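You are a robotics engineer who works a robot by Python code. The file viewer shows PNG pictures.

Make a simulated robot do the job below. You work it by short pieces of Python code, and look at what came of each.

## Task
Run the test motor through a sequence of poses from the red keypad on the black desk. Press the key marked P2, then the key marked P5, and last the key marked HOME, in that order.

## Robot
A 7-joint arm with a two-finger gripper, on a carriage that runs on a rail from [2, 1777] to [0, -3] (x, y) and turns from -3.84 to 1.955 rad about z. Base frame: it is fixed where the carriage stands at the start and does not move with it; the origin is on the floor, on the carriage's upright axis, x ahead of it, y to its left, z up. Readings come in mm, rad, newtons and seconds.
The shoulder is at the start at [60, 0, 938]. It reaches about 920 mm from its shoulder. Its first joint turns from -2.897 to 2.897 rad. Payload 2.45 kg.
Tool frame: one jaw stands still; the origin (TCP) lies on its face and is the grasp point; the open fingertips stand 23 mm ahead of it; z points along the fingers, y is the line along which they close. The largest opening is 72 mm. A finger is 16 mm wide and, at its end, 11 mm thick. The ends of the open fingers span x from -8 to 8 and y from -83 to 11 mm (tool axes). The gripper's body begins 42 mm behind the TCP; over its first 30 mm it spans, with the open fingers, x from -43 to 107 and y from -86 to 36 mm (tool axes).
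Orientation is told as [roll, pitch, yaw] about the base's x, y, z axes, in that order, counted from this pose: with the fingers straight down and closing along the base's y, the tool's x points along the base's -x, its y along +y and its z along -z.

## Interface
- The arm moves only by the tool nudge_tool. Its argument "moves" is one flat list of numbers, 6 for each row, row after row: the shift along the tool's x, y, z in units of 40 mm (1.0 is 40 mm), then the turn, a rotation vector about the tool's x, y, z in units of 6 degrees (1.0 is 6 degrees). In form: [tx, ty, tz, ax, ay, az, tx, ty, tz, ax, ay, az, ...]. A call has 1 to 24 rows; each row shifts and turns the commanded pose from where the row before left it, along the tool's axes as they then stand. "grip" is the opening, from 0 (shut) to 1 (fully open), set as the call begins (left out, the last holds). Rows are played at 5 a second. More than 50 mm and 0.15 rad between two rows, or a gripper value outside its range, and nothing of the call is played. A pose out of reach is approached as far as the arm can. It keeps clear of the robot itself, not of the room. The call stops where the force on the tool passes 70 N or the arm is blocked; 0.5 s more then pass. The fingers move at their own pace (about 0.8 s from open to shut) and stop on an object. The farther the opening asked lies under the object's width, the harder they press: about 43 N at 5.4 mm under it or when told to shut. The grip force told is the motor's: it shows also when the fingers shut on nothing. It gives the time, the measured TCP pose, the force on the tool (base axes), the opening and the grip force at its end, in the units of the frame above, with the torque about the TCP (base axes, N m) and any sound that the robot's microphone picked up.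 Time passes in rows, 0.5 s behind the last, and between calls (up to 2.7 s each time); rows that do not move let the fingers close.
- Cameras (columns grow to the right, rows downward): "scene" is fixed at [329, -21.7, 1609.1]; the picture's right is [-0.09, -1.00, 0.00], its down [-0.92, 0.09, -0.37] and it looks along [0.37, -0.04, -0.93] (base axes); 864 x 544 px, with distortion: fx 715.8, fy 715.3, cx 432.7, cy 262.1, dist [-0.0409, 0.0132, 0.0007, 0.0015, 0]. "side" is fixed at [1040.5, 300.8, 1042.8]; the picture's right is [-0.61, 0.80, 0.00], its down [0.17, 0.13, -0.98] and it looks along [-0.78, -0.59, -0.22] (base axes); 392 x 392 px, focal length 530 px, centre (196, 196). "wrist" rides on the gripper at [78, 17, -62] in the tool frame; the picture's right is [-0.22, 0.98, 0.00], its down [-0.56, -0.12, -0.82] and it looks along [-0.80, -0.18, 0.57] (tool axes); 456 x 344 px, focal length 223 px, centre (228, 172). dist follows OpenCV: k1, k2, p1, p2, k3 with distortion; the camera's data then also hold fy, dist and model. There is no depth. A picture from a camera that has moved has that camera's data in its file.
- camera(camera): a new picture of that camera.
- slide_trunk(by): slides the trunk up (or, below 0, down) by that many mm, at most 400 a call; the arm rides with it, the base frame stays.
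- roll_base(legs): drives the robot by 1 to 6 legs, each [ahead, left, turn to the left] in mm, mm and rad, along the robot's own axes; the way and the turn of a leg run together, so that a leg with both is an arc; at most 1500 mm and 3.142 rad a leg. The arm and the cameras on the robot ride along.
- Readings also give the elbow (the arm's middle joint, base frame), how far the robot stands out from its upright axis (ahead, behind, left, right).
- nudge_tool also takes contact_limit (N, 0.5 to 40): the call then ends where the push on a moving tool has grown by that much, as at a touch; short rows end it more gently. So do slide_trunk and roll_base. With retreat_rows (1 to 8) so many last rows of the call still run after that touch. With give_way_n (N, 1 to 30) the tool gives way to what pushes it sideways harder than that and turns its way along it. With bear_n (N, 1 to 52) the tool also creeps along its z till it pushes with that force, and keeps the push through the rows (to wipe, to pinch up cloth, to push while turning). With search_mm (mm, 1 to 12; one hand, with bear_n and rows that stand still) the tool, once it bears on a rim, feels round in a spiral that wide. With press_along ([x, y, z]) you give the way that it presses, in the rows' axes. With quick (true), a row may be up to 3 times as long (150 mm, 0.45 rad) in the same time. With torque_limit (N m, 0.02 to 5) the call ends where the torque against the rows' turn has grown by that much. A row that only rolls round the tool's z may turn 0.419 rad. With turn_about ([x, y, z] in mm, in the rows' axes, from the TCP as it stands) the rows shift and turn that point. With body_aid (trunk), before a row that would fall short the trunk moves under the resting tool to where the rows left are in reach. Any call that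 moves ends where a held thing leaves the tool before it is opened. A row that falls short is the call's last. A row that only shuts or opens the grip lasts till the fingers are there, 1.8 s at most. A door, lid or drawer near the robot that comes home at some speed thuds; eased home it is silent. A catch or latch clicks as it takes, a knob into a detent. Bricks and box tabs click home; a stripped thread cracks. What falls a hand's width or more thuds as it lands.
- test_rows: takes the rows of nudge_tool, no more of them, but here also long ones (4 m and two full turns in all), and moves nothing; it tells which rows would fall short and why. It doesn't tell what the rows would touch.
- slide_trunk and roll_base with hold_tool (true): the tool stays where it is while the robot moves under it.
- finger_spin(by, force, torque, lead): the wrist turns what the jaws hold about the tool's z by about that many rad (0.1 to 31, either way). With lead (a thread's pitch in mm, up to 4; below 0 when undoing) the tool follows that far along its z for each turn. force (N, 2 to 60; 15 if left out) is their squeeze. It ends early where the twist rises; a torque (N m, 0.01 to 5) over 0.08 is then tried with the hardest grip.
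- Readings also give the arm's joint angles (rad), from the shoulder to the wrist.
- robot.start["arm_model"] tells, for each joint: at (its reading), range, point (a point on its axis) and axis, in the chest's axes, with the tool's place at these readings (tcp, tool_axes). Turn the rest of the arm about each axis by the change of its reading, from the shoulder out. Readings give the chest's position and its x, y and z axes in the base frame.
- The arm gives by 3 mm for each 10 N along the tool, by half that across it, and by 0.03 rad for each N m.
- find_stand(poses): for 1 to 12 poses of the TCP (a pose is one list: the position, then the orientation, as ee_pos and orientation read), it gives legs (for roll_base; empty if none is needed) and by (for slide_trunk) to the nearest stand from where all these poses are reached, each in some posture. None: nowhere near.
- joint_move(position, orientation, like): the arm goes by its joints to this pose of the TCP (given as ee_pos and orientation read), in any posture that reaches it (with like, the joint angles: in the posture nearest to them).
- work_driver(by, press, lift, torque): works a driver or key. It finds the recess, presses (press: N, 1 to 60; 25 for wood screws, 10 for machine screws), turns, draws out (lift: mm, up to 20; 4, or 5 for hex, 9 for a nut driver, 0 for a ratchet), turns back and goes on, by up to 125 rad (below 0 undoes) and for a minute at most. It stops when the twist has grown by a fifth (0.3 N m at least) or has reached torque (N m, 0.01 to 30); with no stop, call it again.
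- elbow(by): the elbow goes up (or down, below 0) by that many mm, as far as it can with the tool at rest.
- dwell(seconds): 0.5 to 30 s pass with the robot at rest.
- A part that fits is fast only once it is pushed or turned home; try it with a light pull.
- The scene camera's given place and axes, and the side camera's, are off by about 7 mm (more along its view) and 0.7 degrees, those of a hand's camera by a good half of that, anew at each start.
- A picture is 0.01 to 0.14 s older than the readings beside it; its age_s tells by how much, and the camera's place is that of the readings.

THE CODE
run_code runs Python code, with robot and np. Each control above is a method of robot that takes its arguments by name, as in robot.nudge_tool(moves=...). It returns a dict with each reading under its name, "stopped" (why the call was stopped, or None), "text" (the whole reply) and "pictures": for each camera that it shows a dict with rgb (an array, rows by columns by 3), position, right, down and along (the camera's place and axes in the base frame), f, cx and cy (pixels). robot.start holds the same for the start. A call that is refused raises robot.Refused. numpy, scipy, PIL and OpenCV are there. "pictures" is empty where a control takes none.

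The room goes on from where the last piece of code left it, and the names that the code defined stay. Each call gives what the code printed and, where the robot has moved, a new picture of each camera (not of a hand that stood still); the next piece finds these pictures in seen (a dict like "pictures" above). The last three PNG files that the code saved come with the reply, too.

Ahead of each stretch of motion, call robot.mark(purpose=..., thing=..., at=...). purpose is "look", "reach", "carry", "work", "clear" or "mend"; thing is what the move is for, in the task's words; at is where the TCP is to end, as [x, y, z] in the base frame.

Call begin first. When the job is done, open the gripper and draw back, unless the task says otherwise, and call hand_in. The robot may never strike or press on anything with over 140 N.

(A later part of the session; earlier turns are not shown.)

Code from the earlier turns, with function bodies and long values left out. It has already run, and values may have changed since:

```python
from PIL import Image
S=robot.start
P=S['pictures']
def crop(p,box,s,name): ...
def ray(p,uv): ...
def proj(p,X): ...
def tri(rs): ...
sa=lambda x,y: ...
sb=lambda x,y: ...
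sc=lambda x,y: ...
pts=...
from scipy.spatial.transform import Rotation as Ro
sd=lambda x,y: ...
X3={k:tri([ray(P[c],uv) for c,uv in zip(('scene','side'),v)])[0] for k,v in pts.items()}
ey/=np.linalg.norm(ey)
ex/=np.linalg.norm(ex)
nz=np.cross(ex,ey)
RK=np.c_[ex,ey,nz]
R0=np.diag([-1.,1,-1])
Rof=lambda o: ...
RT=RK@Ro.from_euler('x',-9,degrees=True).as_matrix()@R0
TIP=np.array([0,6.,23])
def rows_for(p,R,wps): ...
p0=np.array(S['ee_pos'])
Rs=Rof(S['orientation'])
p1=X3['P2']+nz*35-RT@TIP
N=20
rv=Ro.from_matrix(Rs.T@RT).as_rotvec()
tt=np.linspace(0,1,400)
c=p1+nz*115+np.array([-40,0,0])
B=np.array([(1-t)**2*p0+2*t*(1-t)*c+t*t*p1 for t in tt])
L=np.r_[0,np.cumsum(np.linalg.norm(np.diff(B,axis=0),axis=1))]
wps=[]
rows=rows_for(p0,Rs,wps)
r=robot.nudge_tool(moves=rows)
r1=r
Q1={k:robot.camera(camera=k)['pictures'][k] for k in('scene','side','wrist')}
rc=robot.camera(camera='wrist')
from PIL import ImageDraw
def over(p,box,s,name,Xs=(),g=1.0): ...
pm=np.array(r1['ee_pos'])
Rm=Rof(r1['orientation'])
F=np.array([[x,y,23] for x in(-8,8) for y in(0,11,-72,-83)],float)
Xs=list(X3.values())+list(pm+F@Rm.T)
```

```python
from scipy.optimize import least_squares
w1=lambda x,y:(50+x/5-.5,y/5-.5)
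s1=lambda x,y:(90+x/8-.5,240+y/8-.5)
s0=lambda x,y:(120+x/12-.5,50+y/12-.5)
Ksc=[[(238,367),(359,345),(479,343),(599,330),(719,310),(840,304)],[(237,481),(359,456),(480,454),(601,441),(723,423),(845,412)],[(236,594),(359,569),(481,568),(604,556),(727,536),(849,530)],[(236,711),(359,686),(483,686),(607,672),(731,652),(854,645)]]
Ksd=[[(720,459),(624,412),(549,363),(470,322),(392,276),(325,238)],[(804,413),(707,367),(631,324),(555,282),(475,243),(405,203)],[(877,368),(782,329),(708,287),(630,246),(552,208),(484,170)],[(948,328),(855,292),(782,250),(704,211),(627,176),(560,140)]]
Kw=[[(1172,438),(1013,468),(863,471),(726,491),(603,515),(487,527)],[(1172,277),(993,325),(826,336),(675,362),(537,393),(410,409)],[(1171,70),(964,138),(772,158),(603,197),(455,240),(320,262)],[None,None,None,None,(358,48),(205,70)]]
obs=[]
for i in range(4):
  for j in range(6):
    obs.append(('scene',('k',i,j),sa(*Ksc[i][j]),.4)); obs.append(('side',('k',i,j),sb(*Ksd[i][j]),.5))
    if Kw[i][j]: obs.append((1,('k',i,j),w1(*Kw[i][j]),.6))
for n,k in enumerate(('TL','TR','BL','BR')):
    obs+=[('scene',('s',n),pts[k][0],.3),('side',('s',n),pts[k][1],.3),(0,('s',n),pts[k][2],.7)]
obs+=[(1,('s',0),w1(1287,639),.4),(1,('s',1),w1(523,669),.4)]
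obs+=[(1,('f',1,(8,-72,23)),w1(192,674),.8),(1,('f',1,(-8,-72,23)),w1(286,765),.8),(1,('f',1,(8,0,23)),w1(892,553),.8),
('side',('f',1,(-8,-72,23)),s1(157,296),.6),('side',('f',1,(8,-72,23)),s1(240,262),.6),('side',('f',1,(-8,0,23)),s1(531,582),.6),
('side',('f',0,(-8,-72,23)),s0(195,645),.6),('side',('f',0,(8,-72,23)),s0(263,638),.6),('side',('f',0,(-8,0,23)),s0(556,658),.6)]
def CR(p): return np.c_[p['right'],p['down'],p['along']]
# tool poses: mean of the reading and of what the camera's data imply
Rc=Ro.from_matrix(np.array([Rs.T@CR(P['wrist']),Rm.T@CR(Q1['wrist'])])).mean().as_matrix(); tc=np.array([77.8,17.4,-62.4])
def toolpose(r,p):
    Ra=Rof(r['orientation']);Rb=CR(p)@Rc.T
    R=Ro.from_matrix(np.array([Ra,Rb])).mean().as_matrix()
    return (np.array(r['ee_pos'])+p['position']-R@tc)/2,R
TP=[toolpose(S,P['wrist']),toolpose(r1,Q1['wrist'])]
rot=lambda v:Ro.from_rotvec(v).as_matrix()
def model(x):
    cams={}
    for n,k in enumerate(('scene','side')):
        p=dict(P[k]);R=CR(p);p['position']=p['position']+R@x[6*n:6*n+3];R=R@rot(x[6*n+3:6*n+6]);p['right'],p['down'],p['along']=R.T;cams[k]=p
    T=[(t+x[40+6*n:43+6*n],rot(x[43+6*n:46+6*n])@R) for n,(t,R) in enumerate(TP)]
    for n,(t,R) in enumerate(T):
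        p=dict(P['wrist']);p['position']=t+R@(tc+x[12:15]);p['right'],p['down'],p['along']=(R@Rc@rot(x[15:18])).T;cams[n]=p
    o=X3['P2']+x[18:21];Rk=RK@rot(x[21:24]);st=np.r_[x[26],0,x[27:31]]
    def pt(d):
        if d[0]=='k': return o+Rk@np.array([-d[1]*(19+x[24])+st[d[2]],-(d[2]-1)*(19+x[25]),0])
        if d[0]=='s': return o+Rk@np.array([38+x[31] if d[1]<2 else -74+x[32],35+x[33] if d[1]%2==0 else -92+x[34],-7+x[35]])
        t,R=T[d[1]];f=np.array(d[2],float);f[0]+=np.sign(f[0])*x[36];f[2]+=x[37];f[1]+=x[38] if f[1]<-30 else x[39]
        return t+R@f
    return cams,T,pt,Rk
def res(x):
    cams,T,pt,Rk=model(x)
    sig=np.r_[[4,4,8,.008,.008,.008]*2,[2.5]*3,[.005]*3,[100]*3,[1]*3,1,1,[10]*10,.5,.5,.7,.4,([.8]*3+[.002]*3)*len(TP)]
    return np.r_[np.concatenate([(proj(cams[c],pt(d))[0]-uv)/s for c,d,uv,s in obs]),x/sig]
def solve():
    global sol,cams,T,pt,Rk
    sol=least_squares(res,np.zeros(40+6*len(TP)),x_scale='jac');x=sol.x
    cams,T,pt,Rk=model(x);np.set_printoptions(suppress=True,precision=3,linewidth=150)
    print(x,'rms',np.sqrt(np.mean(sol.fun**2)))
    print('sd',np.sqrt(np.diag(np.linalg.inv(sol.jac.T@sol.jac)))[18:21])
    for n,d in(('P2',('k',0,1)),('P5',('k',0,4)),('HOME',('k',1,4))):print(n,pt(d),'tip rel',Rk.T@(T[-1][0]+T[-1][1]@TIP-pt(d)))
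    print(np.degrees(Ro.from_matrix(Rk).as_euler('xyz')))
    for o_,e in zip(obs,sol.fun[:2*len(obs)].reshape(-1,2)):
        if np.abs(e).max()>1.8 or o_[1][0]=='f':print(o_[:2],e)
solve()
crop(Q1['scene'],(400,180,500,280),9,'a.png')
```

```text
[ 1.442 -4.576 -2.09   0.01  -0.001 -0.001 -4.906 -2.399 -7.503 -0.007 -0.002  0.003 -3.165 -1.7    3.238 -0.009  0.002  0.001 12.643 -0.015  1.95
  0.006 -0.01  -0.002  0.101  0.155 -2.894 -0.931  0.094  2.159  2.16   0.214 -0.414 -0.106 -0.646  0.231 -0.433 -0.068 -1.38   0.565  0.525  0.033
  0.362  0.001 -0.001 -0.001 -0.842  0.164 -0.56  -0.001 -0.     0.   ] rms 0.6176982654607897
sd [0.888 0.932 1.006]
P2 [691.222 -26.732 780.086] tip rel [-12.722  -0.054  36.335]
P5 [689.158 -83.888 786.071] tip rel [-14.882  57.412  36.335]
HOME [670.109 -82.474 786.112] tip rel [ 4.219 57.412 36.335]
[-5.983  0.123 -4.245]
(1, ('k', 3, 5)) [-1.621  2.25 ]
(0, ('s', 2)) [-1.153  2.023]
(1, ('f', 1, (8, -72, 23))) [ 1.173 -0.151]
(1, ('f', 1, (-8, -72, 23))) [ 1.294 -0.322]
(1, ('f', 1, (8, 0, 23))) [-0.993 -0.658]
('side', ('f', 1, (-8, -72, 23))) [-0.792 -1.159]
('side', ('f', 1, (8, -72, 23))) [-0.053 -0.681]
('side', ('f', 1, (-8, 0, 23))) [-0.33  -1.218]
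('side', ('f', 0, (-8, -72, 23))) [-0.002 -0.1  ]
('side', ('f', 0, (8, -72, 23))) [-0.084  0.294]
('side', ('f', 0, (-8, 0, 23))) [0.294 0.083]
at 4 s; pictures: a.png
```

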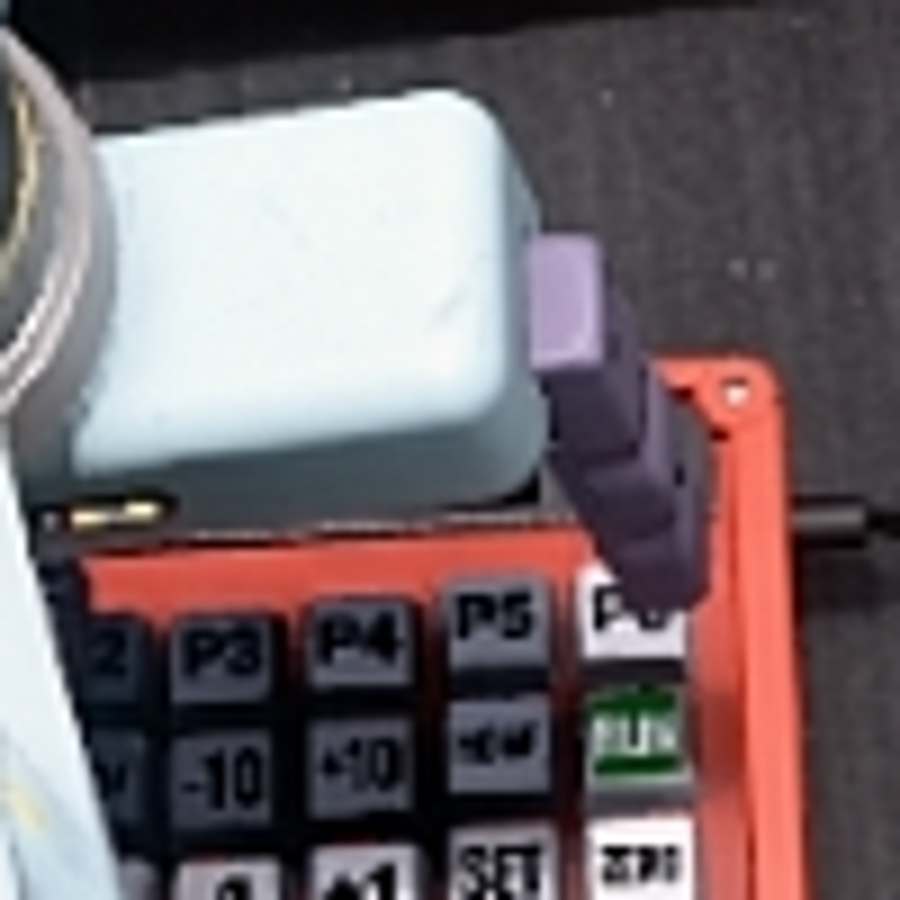

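```python
uv=(400+622/9-.5,180+610/9-.5)
e=proj(cams['scene'],pt(('f',1,(8,-72,23))))[0]-uv;print('scene check px',e)
assert np.abs(e).max()<2.5
obs.append(('scene',('f',1,(8,-72,23)),uv,.7));solve()
TIP=np.array([0,6.5,23])
nz=Rk[:,2];t,R=T[-1]
p2=pt(('k',0,1))+nz*8-R@TIP
c=p2+nz*14
wps=[]
for i in range(1,6):
    s=i/5;s=s*s*(3-2*s);wps.append(((1-s)**2*t+2*s*(1-s)*c+s*s*p2,R))
robot.mark(purpose="reach",thing="key marked P2",at=[float(a) for a in p2])
r2=robot.nudge_tool(moves=rows_for(t,R,wps));print(r2['text'],p2)
Q2={k:robot.camera(camera=k)['pictures'][k] for k in('scene','side','wrist')}
TP.append(toolpose(r2,Q2['wrist']));solve()
def show(Q,n):
    Xs=[pt(('k',i,j)) for i in range(4) for j in range(6)]+[pt(('s',i)) for i in range(4)]+[pt(('f',n,tuple(f))) for f in F]
    over({**cams[n],'rgb':Q['wrist']['rgb']},(50,0,400,200),4,'a.png',Xs,.6)
    over({**cams['side'],'rgb':Q['side']['rgb']},(50,260,240,392),7,'b.png',Xs,.6)
show(Q2,2)
```

```text
scene check px [0.81  0.494]
[ 2.131 -4.282 -2.521  0.01  -0.002 -0.001 -4.853 -2.395 -7.704 -0.007 -0.002  0.003 -3.18  -1.707  3.253 -0.009  0.002  0.001 12.661 -0.08   1.843
  0.006 -0.011 -0.002  0.11   0.169 -2.894 -0.933  0.091  2.157  2.156  0.221 -0.46  -0.088 -0.707  0.221 -0.444 -0.07  -1.33   0.556  0.525  0.044
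  0.375  0.001 -0.001 -0.001 -0.828  0.176 -0.573 -0.001 -0.     0.   ] rms 0.6200951050342132
sd [0.886 0.928 1.001]
P2 [691.24  -26.797 779.979] tip rel [-12.73    0.004  36.438]
P5 [689.159 -83.994 785.973] tip rel [-14.887  57.511  36.438]
HOME [670.102 -82.576 786.011] tip rel [ 4.223 57.511 36.438]
[-5.987  0.114 -4.255]
(1, ('k', 3, 5)) [-1.601  2.211]
(0, ('s', 2)) [-1.123  2.013]
(1, ('f', 1, (8, -72, 23))) [ 1.373 -0.048]
(1, ('f', 1, (-8, -72, 23))) [ 1.443 -0.252]
(1, ('f', 1, (8, 0, 23))) [-0.934 -0.533]
('side', ('f', 1, (-8, -72, 23))) [-0.658 -1.176]
('side', ('f', 1, (8, -72, 23))) [ 0.046 -0.695]
('side', ('f', 1, (-8, 0, 23))) [-0.267 -1.317]
('side', ('f', 0, (-8, -72, 23))) [ 0.012 -0.098]
('side', ('f', 0, (8, -72, 23))) [-0.085  0.294]
('side', ('f', 0, (-8, 0, 23))) [0.259 0.061]
('scene', ('f', 1, (8, -72, 23))) [0.892 0.611]
clock: 6.0
ee_pos: [691.0, -26.8, 809.9]
orientation: [-0.264, 0.009, -0.07]
wrist_force: [0.3, -0.3, -0.6]
torque: [0.0, 0.03, -0.02]
width: 71.9
finger_force: 0.1
joint angles: [-0.014, 0.944, 0.038, 1.251, -0.675, 1.187, -0.023]
elbow: [414.7, 5.5, 1141.3]
joints allow a turn about the tool's z of: [4.712, -3.142]
trunk travel left (down, up): [-421.0, 169.0]
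robot x, y, heading: [-1.8, -0.8, -0.003]
stands out: [751.0, 228.0, 1987.0, 218.0]
chest position: [-0.6, 0.6, 936.8]
chest axes: [[1.0, 0.0, 0.0], [0.0, 1.0, 0.0], [0.0, 0.0, 1.0]] [691.501 -26.212 811.834]
[ 2.131 -4.282 -2.522  0.01  -0.002 -0.001 -4.853 -2.395 -7.704 -0.007 -0.002  0.003 -3.18  -1.707  3.253 -0.009  0.002  0.001 12.661 -0.08   1.843
  0.006 -0.011 -0.002  0.11   0.169 -2.894 -0.933  0.091  2.157  2.156  0.221 -0.46  -0.088 -0.707  0.221 -0.444 -0.07  -1.33   0.556  0.525  0.044
  0.375  0.001 -0.001 -0.001 -0.828  0.176 -0.573 -0.001 -0.     0.     0.     0.     0.     0.     0.     0.   ] rms 0.6123597281551195
sd [0.886 0.928 1.001]
P2 [691.24  -26.797 779.979] tip rel [-0.146  0.287  6.775]
P5 [689.159 -83.994 785.973] tip rel [-2.303 57.794  6.775]
HOME [670.102 -82.576 786.011] tip rel [16.807 57.794  6.775]
[-5.987  0.114 -4.255]
(1, ('k', 3, 5)) [-1.601  2.211]
(0, ('s', 2)) [-1.123  2.013]
(1, ('f', 1, (8, -72, 23))) [ 1.373 -0.048]
(1, ('f', 1, (-8, -72, 23))) [ 1.443 -0.252]
(1, ('f', 1, (8, 0, 23))) [-0.934 -0.533]
('side', ('f', 1, (-8, -72, 23))) [-0.658 -1.176]
('side', ('f', 1, (8, -72, 23))) [ 0.046 -0.695]
('side', ('f', 1, (-8, 0, 23))) [-0.267 -1.317]
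('side', ('f', 0, (-8, -72, 23))) [ 0.012 -0.098]
('side', ('f', 0, (8, -72, 23))) [-0.085  0.294]
('side', ('f', 0, (-8, 0, 23))) [0.259 0.061]
('scene', ('f', 1, (8, -72, 23))) [0.892 0.611]
at 6 s; pictures: scene, wrist, side, a.png, b.png
```

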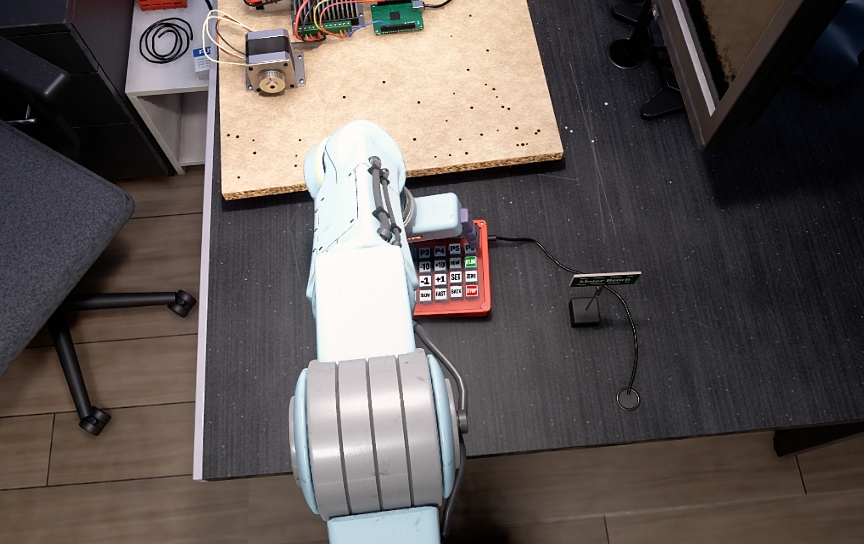

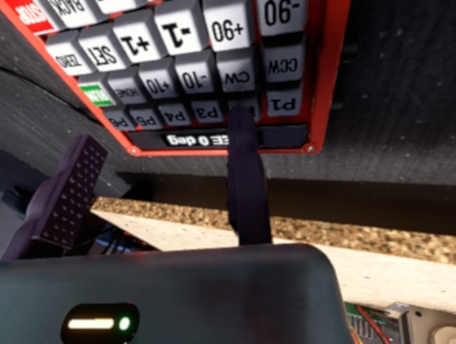

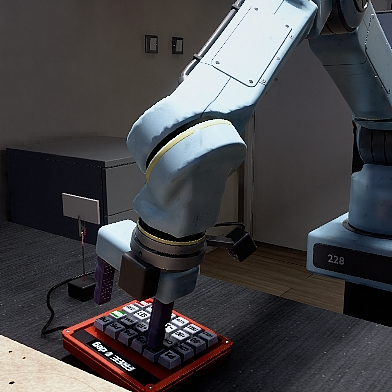

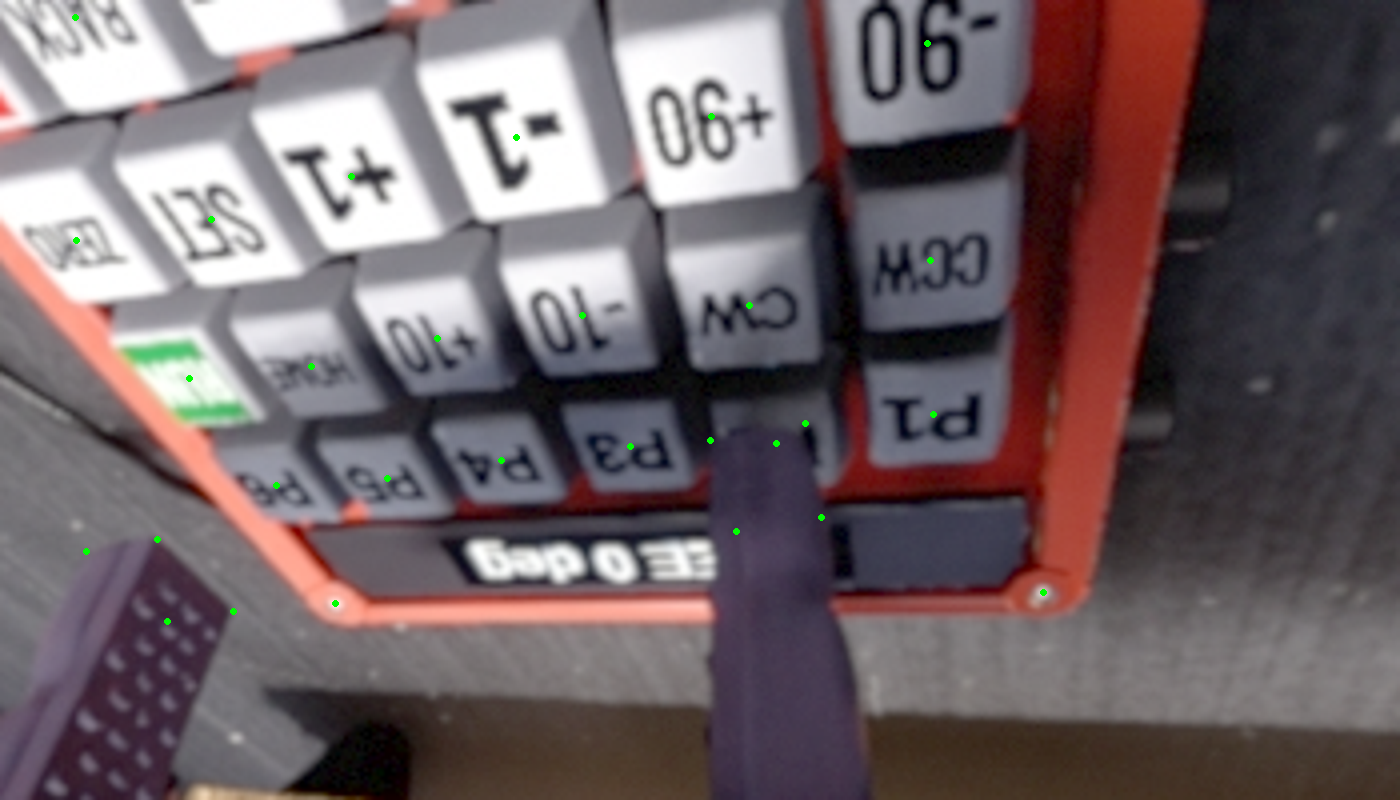

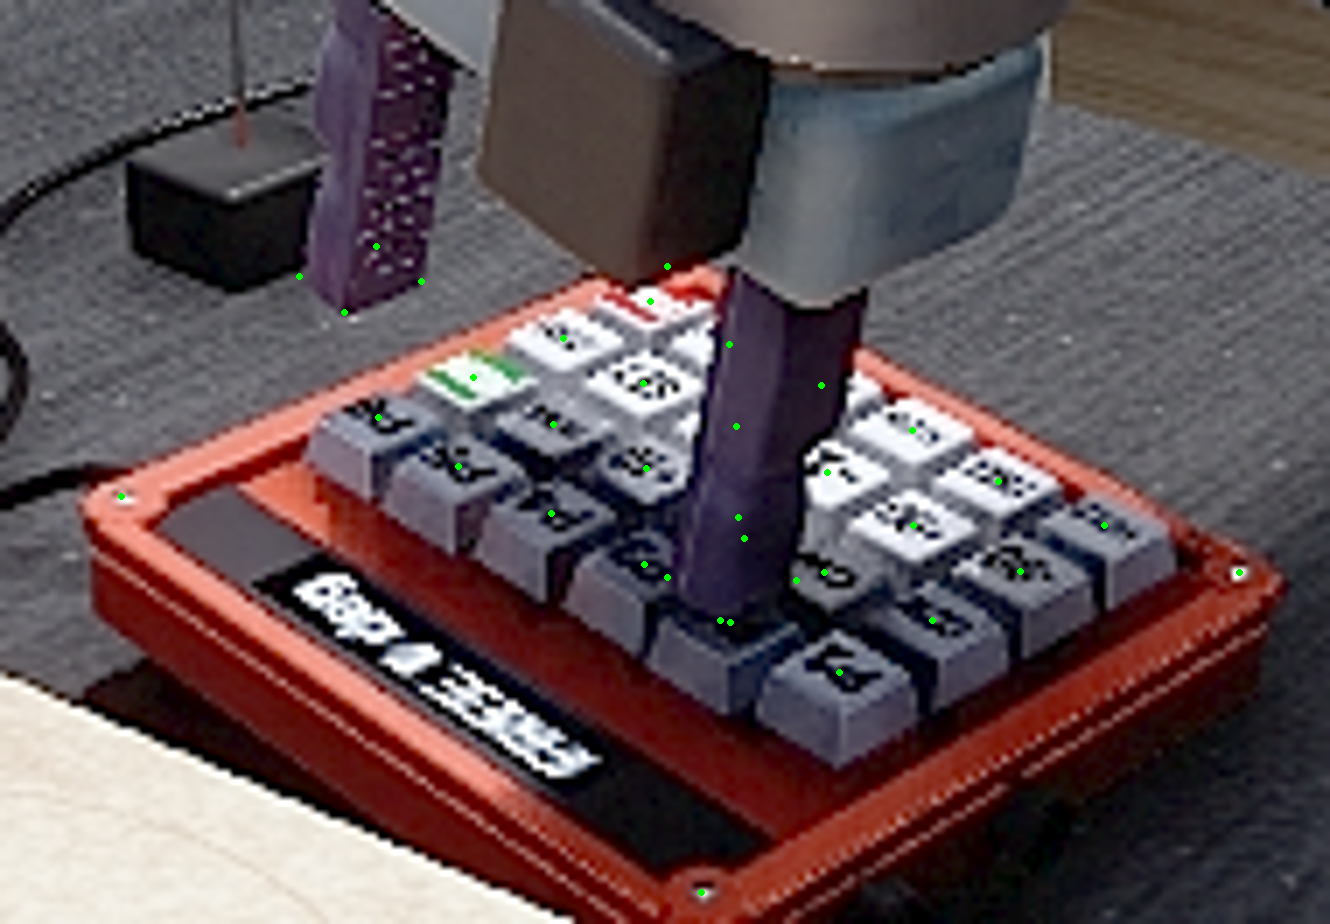

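```python
RC=R.copy()
def press(name,t,steps,lift=(6,8),lim=4.5):
    d=RC.T@(-nz)/40;rows=[]
    for s in list(steps)+[-a for a in lift]: rows+=[float(a) for a in d*s]+[0,0,0]
    robot.mark(purpose="work",thing="key marked "+name,at=[float(a) for a in t-nz*(sum(steps)-2)])
    r=robot.nudge_tool(moves=rows,contact_limit=lim,retreat_rows=len(lift));print(r['text']);return r
def look():
    Q={k:robot.camera(camera=k)['pictures'][k] for k in('scene','side','wrist')}
    im=Image.fromarray(Q['wrist']['rgb']).crop((60,0,456,200)).rotate(180);im.resize((im.width*3,im.height*3),Image.BICUBIC).save('a.png')
    im=Image.fromarray(Q['side']['rgb']).crop((50,260,240,392)).rotate(180);im.resize((im.width*6,im.height*6),Image.BICUBIC).save('b.png')
    a=np.hstack([q['scene']['rgb'][20:110,225:320] for q in(P,Q)]);Image.fromarray(a).resize((a.shape[1]*6,a.shape[0]*6),Image.BICUBIC).save('c.png')
    return Q
r3=press('P2',T[2][0],(3,3,2,1.6,1.5,1.4))
Q3=look()
```

```text
clock: 8.6
ee_pos: [691.4, -25.9, 816.3]
orientation: [-0.264, 0.009, -0.07]
wrist_force: [0.7, 0.1, 0.3]
torque: [0.05, -0.01, -0.02]
width: 71.9
finger_force: 0.1
joint angles: [-0.014, 0.937, 0.037, 1.251, -0.674, 1.196, -0.031]
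elbow: [409.1, 7.2, 1146.2]
joints allow a turn about the tool's z of: [4.712, -3.142]
a touch in row 6; it went on from row 7
trunk travel left (down, up): [-421.0, 169.0]
robot x, y, heading: [-1.8, -0.8, -0.003]
stands out: [750.0, 228.0, 1987.0, 219.0]
chest position: [-0.5, 0.6, 936.8]
chest axes: [[1.0, 0.0, -0.0001], [0.0, 1.0, 0.0], [0.0001, 0.0, 1.0]]
heard: click
at 9 s; pictures: scene, wrist, side, a.png, b.png, c.png
```

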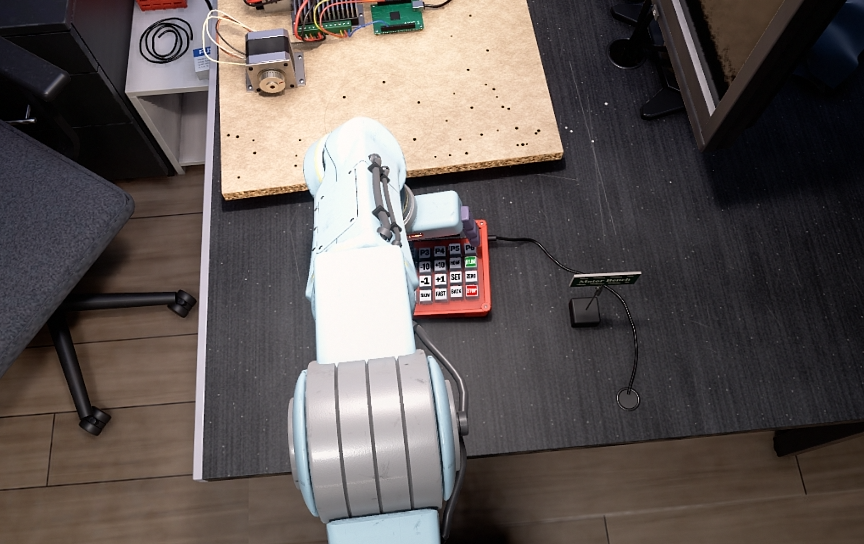

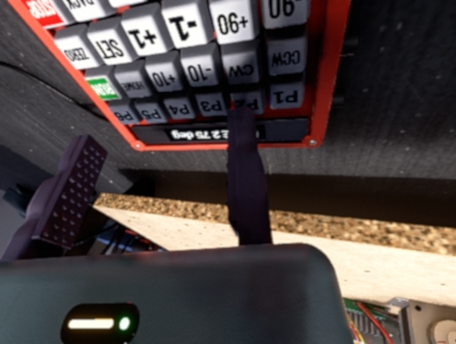

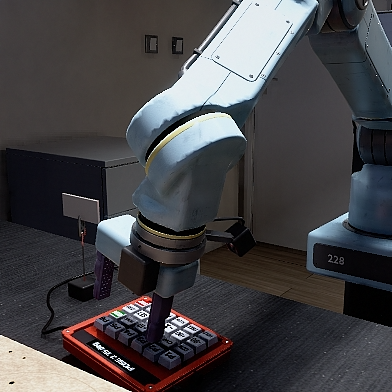

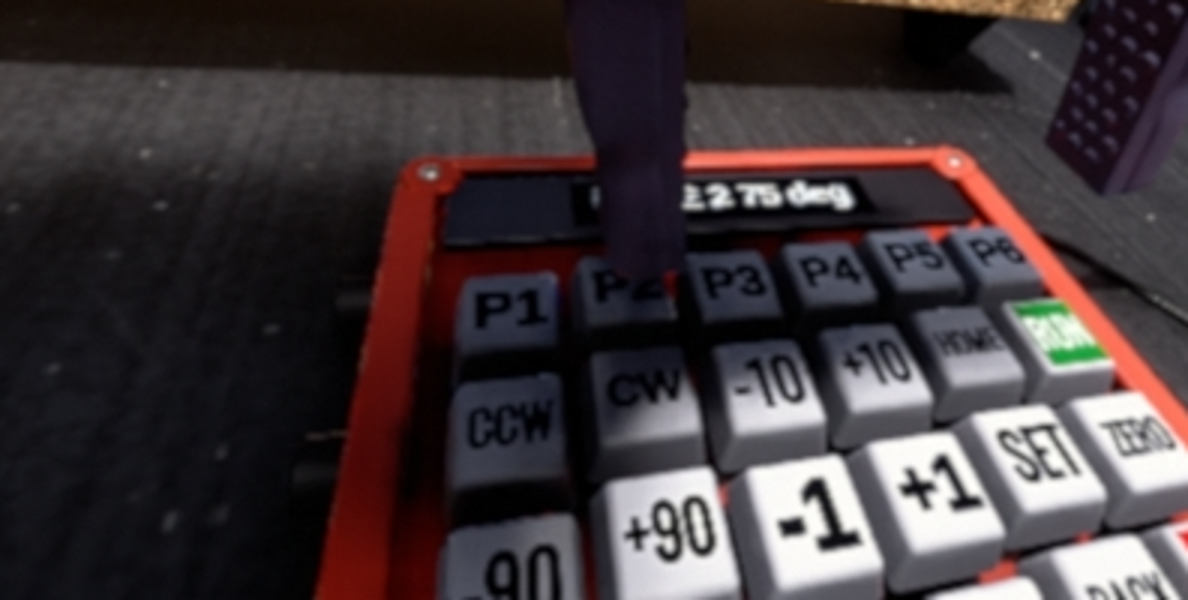

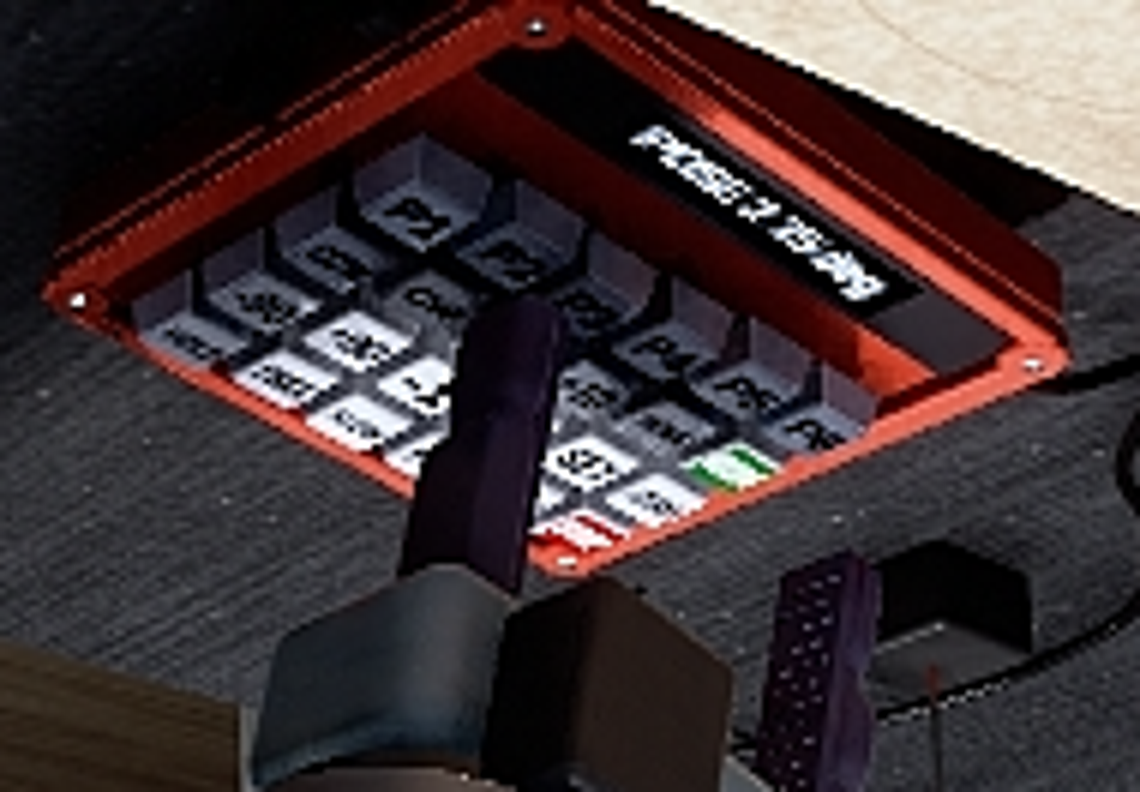

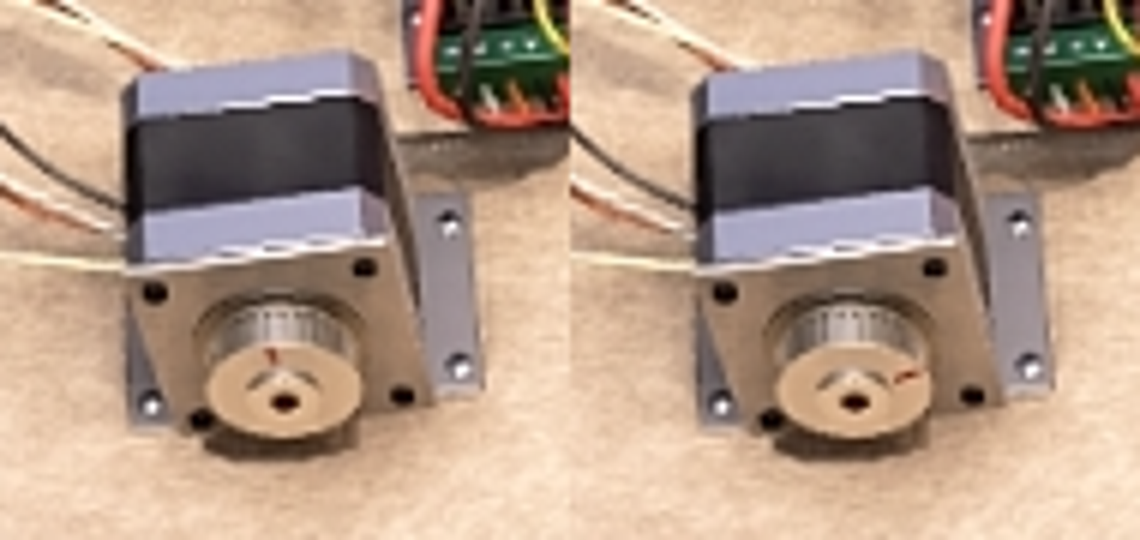

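```python
def goto(name,key,r,Q,n):
    t,_=toolpose(r,Q['wrist'])
    q=pt(key)+nz*7-RC@TIP
    h=(t-q)@nz; c=q+nz*(h+3)
    wps=[]
    for i in range(1,n+1):
        s=i/n;s=s*s*(3-2*s);wps.append(((1-s)**2*t+2*s*(1-s)*c+s*s*q,RC))
    robot.mark(purpose="reach",thing="key marked "+name,at=[float(a) for a in q])
    r=robot.nudge_tool(moves=rows_for(t,RC,wps));print(r['text'],q)
    Q={k:robot.camera(camera=k)['pictures'][k] for k in('scene','side','wrist')}
    return r,Q
def refresh(r,Q,key):
    global cams,T,pt,Rk
    TP.append(toolpose(r,Q['wrist']))
    cams,T,pt,Rk=model(np.r_[sol.x,np.zeros(40+6*len(TP)-len(sol.x))])
    print('tip rel',Rk.T@(T[-1][0]+T[-1][1]@TIP-pt(key)));show(Q,len(TP)-1)
r4,Q4=goto('P5',('k',0,4),r3,Q3,6);refresh(r4,Q4,('k',0,4))
```

```text
clock: 10.1
ee_pos: [687.4, -83.6, 816.8]
orientation: [-0.264, 0.009, -0.07]
wrist_force: [-0.2, 0.5, 0.6]
torque: [0.0, 0.0, -0.01]
width: 71.9
finger_force: 0.0
joint angles: [0.072, 0.93, 0.03, 1.26, -0.667, 1.164, -0.105]
elbow: [407.9, -21.3, 1150.4]
joints allow a turn about the tool's z of: [4.887, -3.142]
trunk travel left (down, up): [-421.0, 169.0]
robot x, y, heading: [-1.8, -0.8, -0.003]
stands out: [747.0, 228.0, 1987.0, 219.0]
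chest position: [-0.5, 0.6, 936.8]
chest axes: [[1.0, 0.0, -0.0001], [0.0, 1.0, 0.0], [0.0001, 0.0, 1.0]] [689.411 -83.512 816.833]
tip rel [-1.037  0.267  6.714]
at 10 s; pictures: scene, wrist, side, a.png, b.png
```

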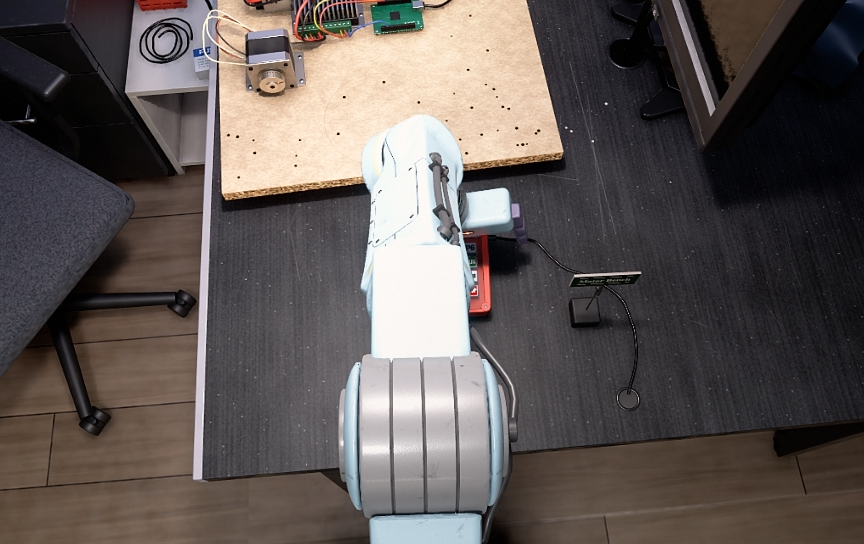

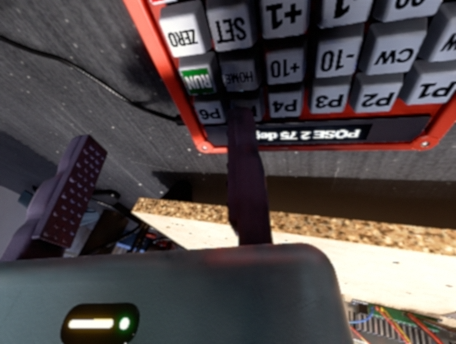

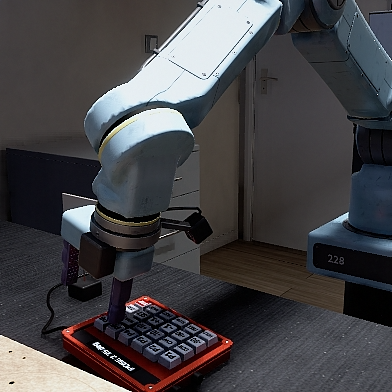

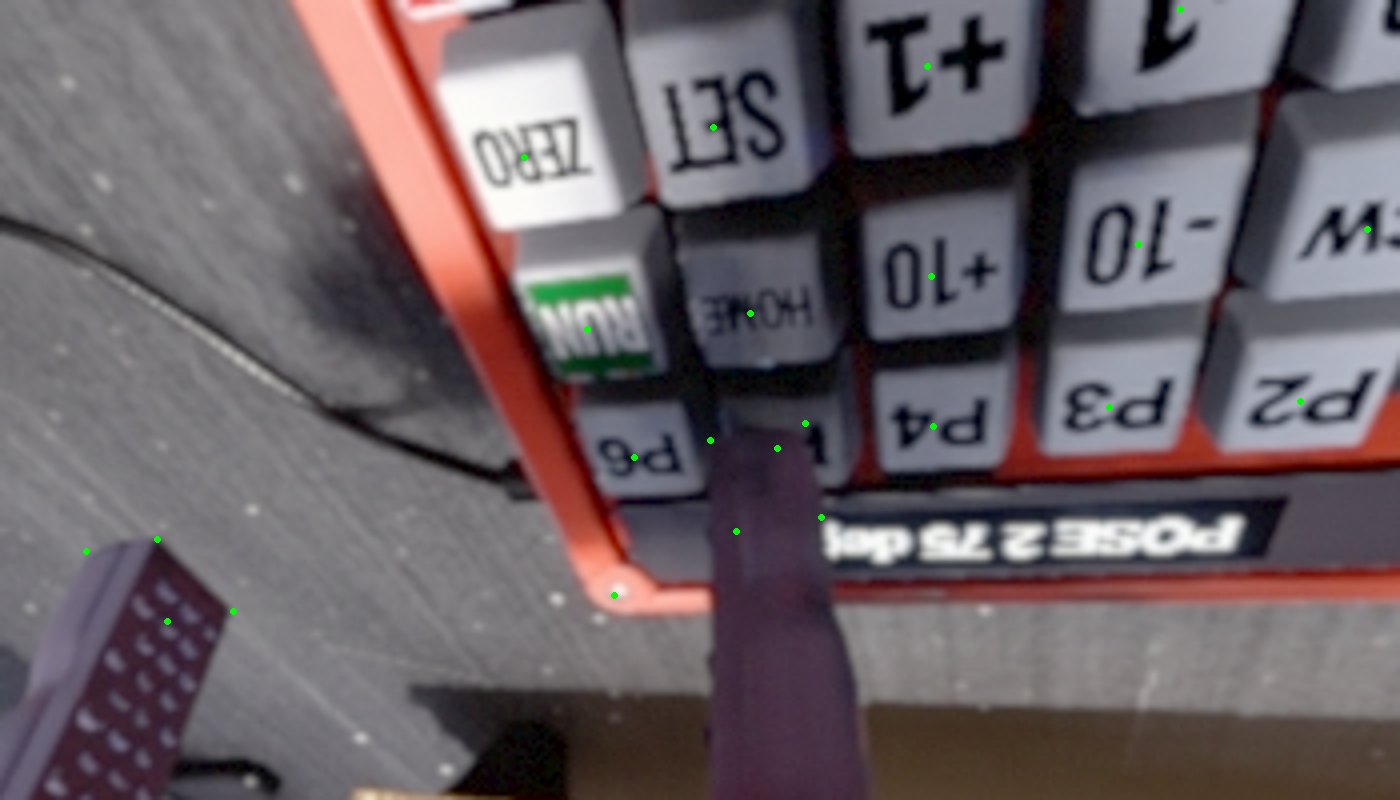

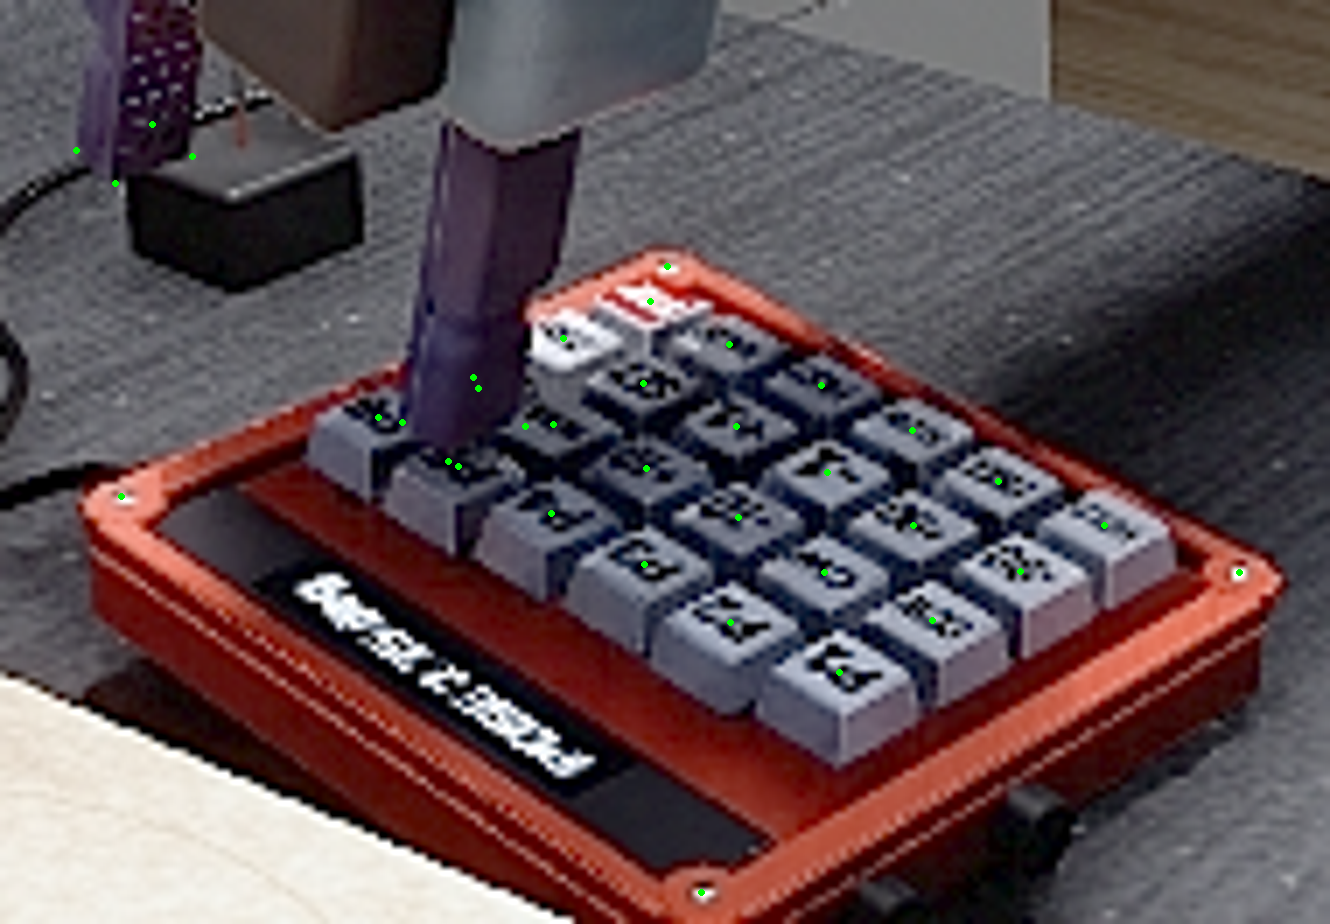

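```python
r5=press('P5',T[-1][0],(3,3,2,1.6,1.5,1.4),lift=(6,7))
Q5=look()
```

```text
clock: 12.4
ee_pos: [689.5, -85.3, 814.4]
orientation: [-0.264, 0.007, -0.07]
wrist_force: [-0.1, 0.2, 0.2]
torque: [0.0, 0.01, -0.03]
width: 71.9
finger_force: 0.1
joint angles: [0.073, 0.937, 0.028, 1.257, -0.665, 1.159, -0.106]
elbow: [409.6, -24.5, 1144.6]
joints allow a turn about the tool's z of: [4.887, -3.142]
a touch in row 7; it went on from row 8
trunk travel left (down, up): [-421.0, 169.0]
robot x, y, heading: [-1.8, -0.8, -0.003]
stands out: [748.0, 228.0, 1987.0, 219.0]
chest position: [-0.7, 0.6, 936.8]
chest axes: [[1.0, 0.0, 0.0002], [0.0, 1.0, 0.0], [-0.0002, 0.0, 1.0]]
heard: click
at 12 s; pictures: scene, wrist, side, a.png, b.png, c.png
```

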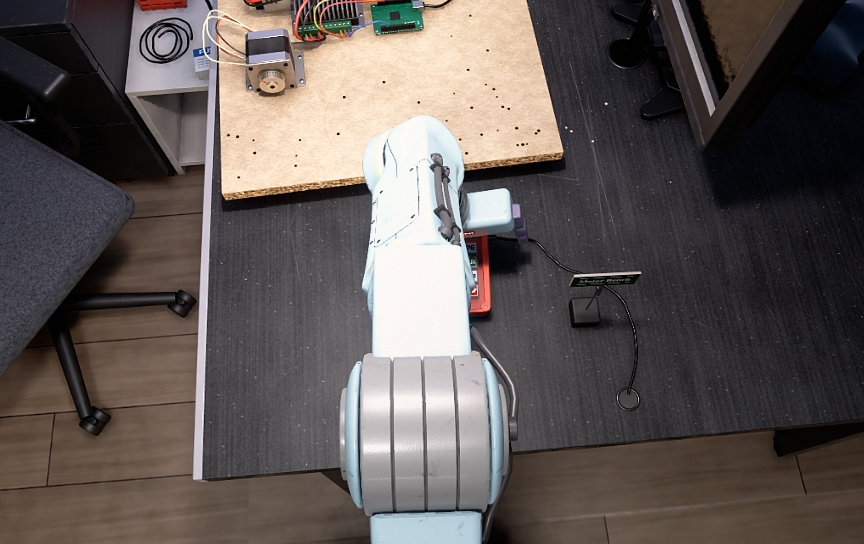

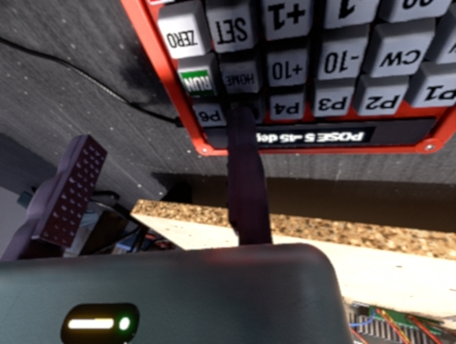

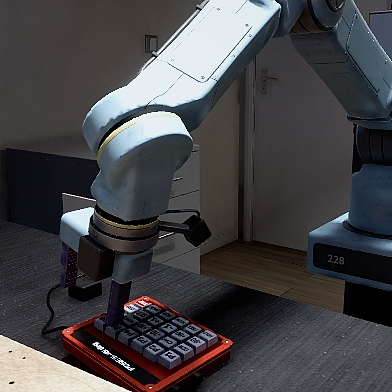

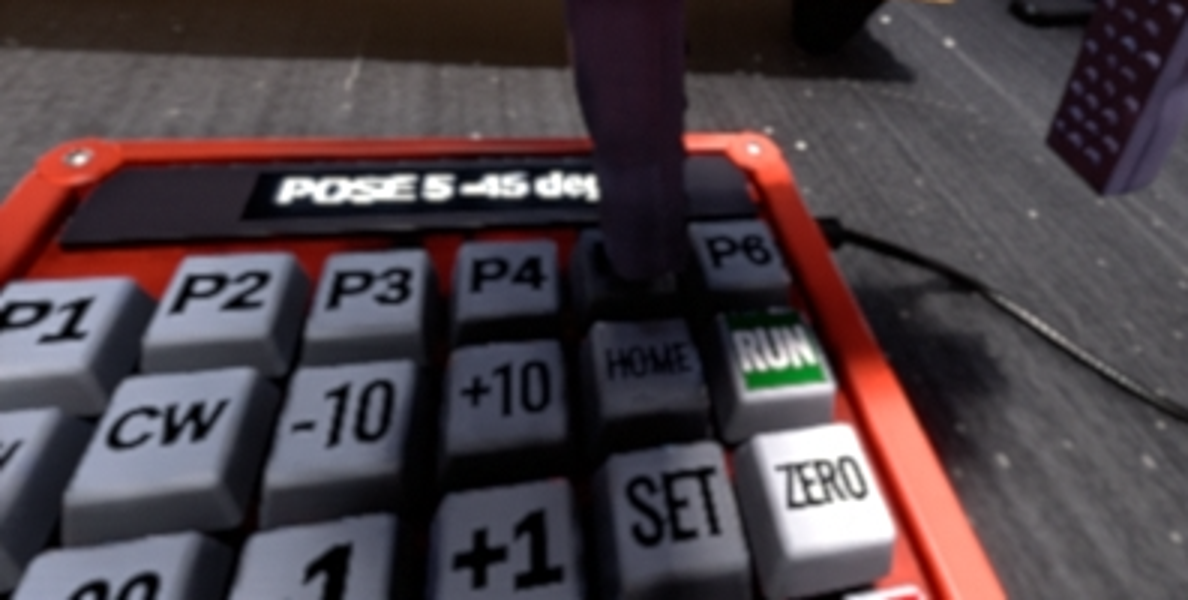

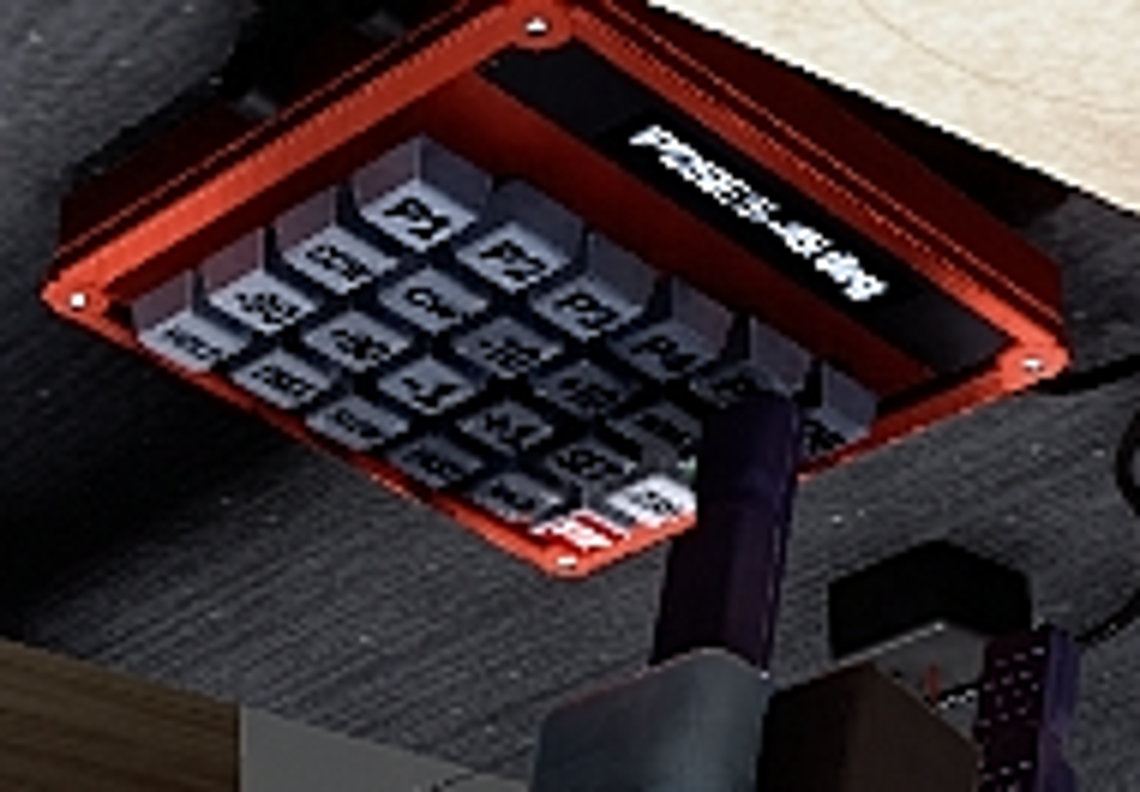

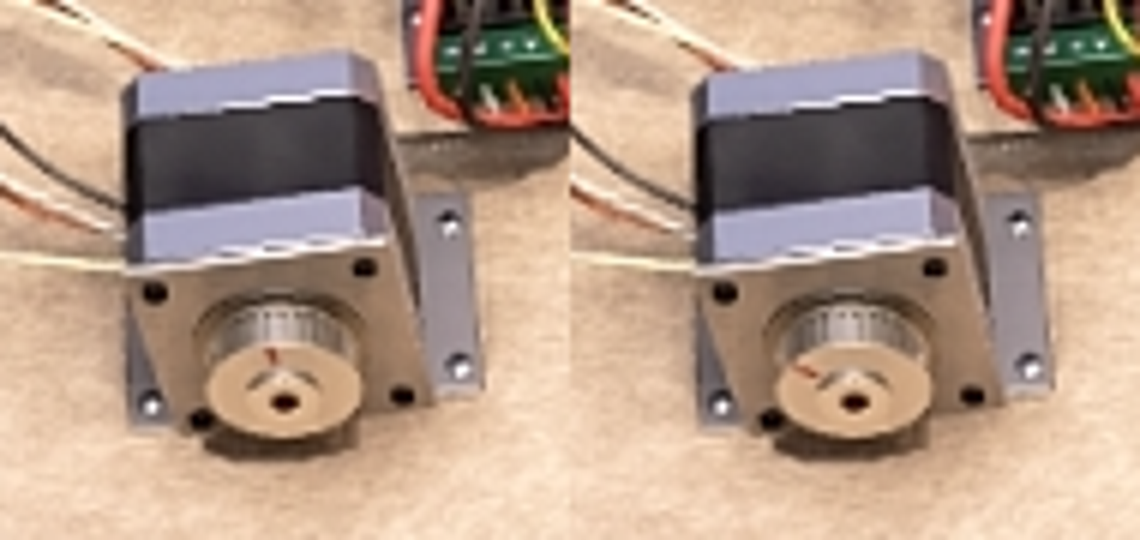

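```python
t,_=toolpose(r5,Q5['wrist']);key=('k',1,4)
q=pt(key)+nz*6.5-RC@TIP;c=(t+q)/2+nz*7
wps=[]
for i in range(1,5):
    s=i/4;s=s*s*(3-2*s);wps.append(((1-s)**2*t+2*s*(1-s)*c+s*s*q,RC))
robot.mark(purpose="reach",thing="key marked HOME",at=[float(a) for a in q])
r6=robot.nudge_tool(moves=rows_for(t,RC,wps));print(r6['text'],t,q)
Q6={k:robot.camera(camera=k)['pictures'][k] for k in('scene','side','wrist')}
refresh(r6,Q6,key)
```

```text
clock: 13.5
ee_pos: [672.0, -81.7, 816.6]
orientation: [-0.264, 0.007, -0.07]
wrist_force: [1.3, 0.4, -0.1]
torque: [0.01, 0.0, 0.0]
width: 71.9
finger_force: 0.1
joint angles: [0.07, 0.887, 0.026, 1.358, -0.654, 1.103, -0.063]
elbow: [395.4, -21.4, 1162.7]
joints allow a turn about the tool's z of: [4.887, -3.142]
trunk travel left (down, up): [-421.0, 169.0]
robot x, y, heading: [-1.8, -0.8, -0.003]
stands out: [730.0, 228.0, 1987.0, 219.0]
chest position: [-0.6, 0.6, 936.8]
chest axes: [[1.0, 0.0, 0.0], [0.0, 1.0, 0.0], [0.0, 0.0, 1.0]] [689.224 -84.985 813.611] [670.349 -82.146 816.374]
tip rel [0.718 0.726 7.156]
at 14 s; pictures: scene, wrist, side, a.png, b.png
```

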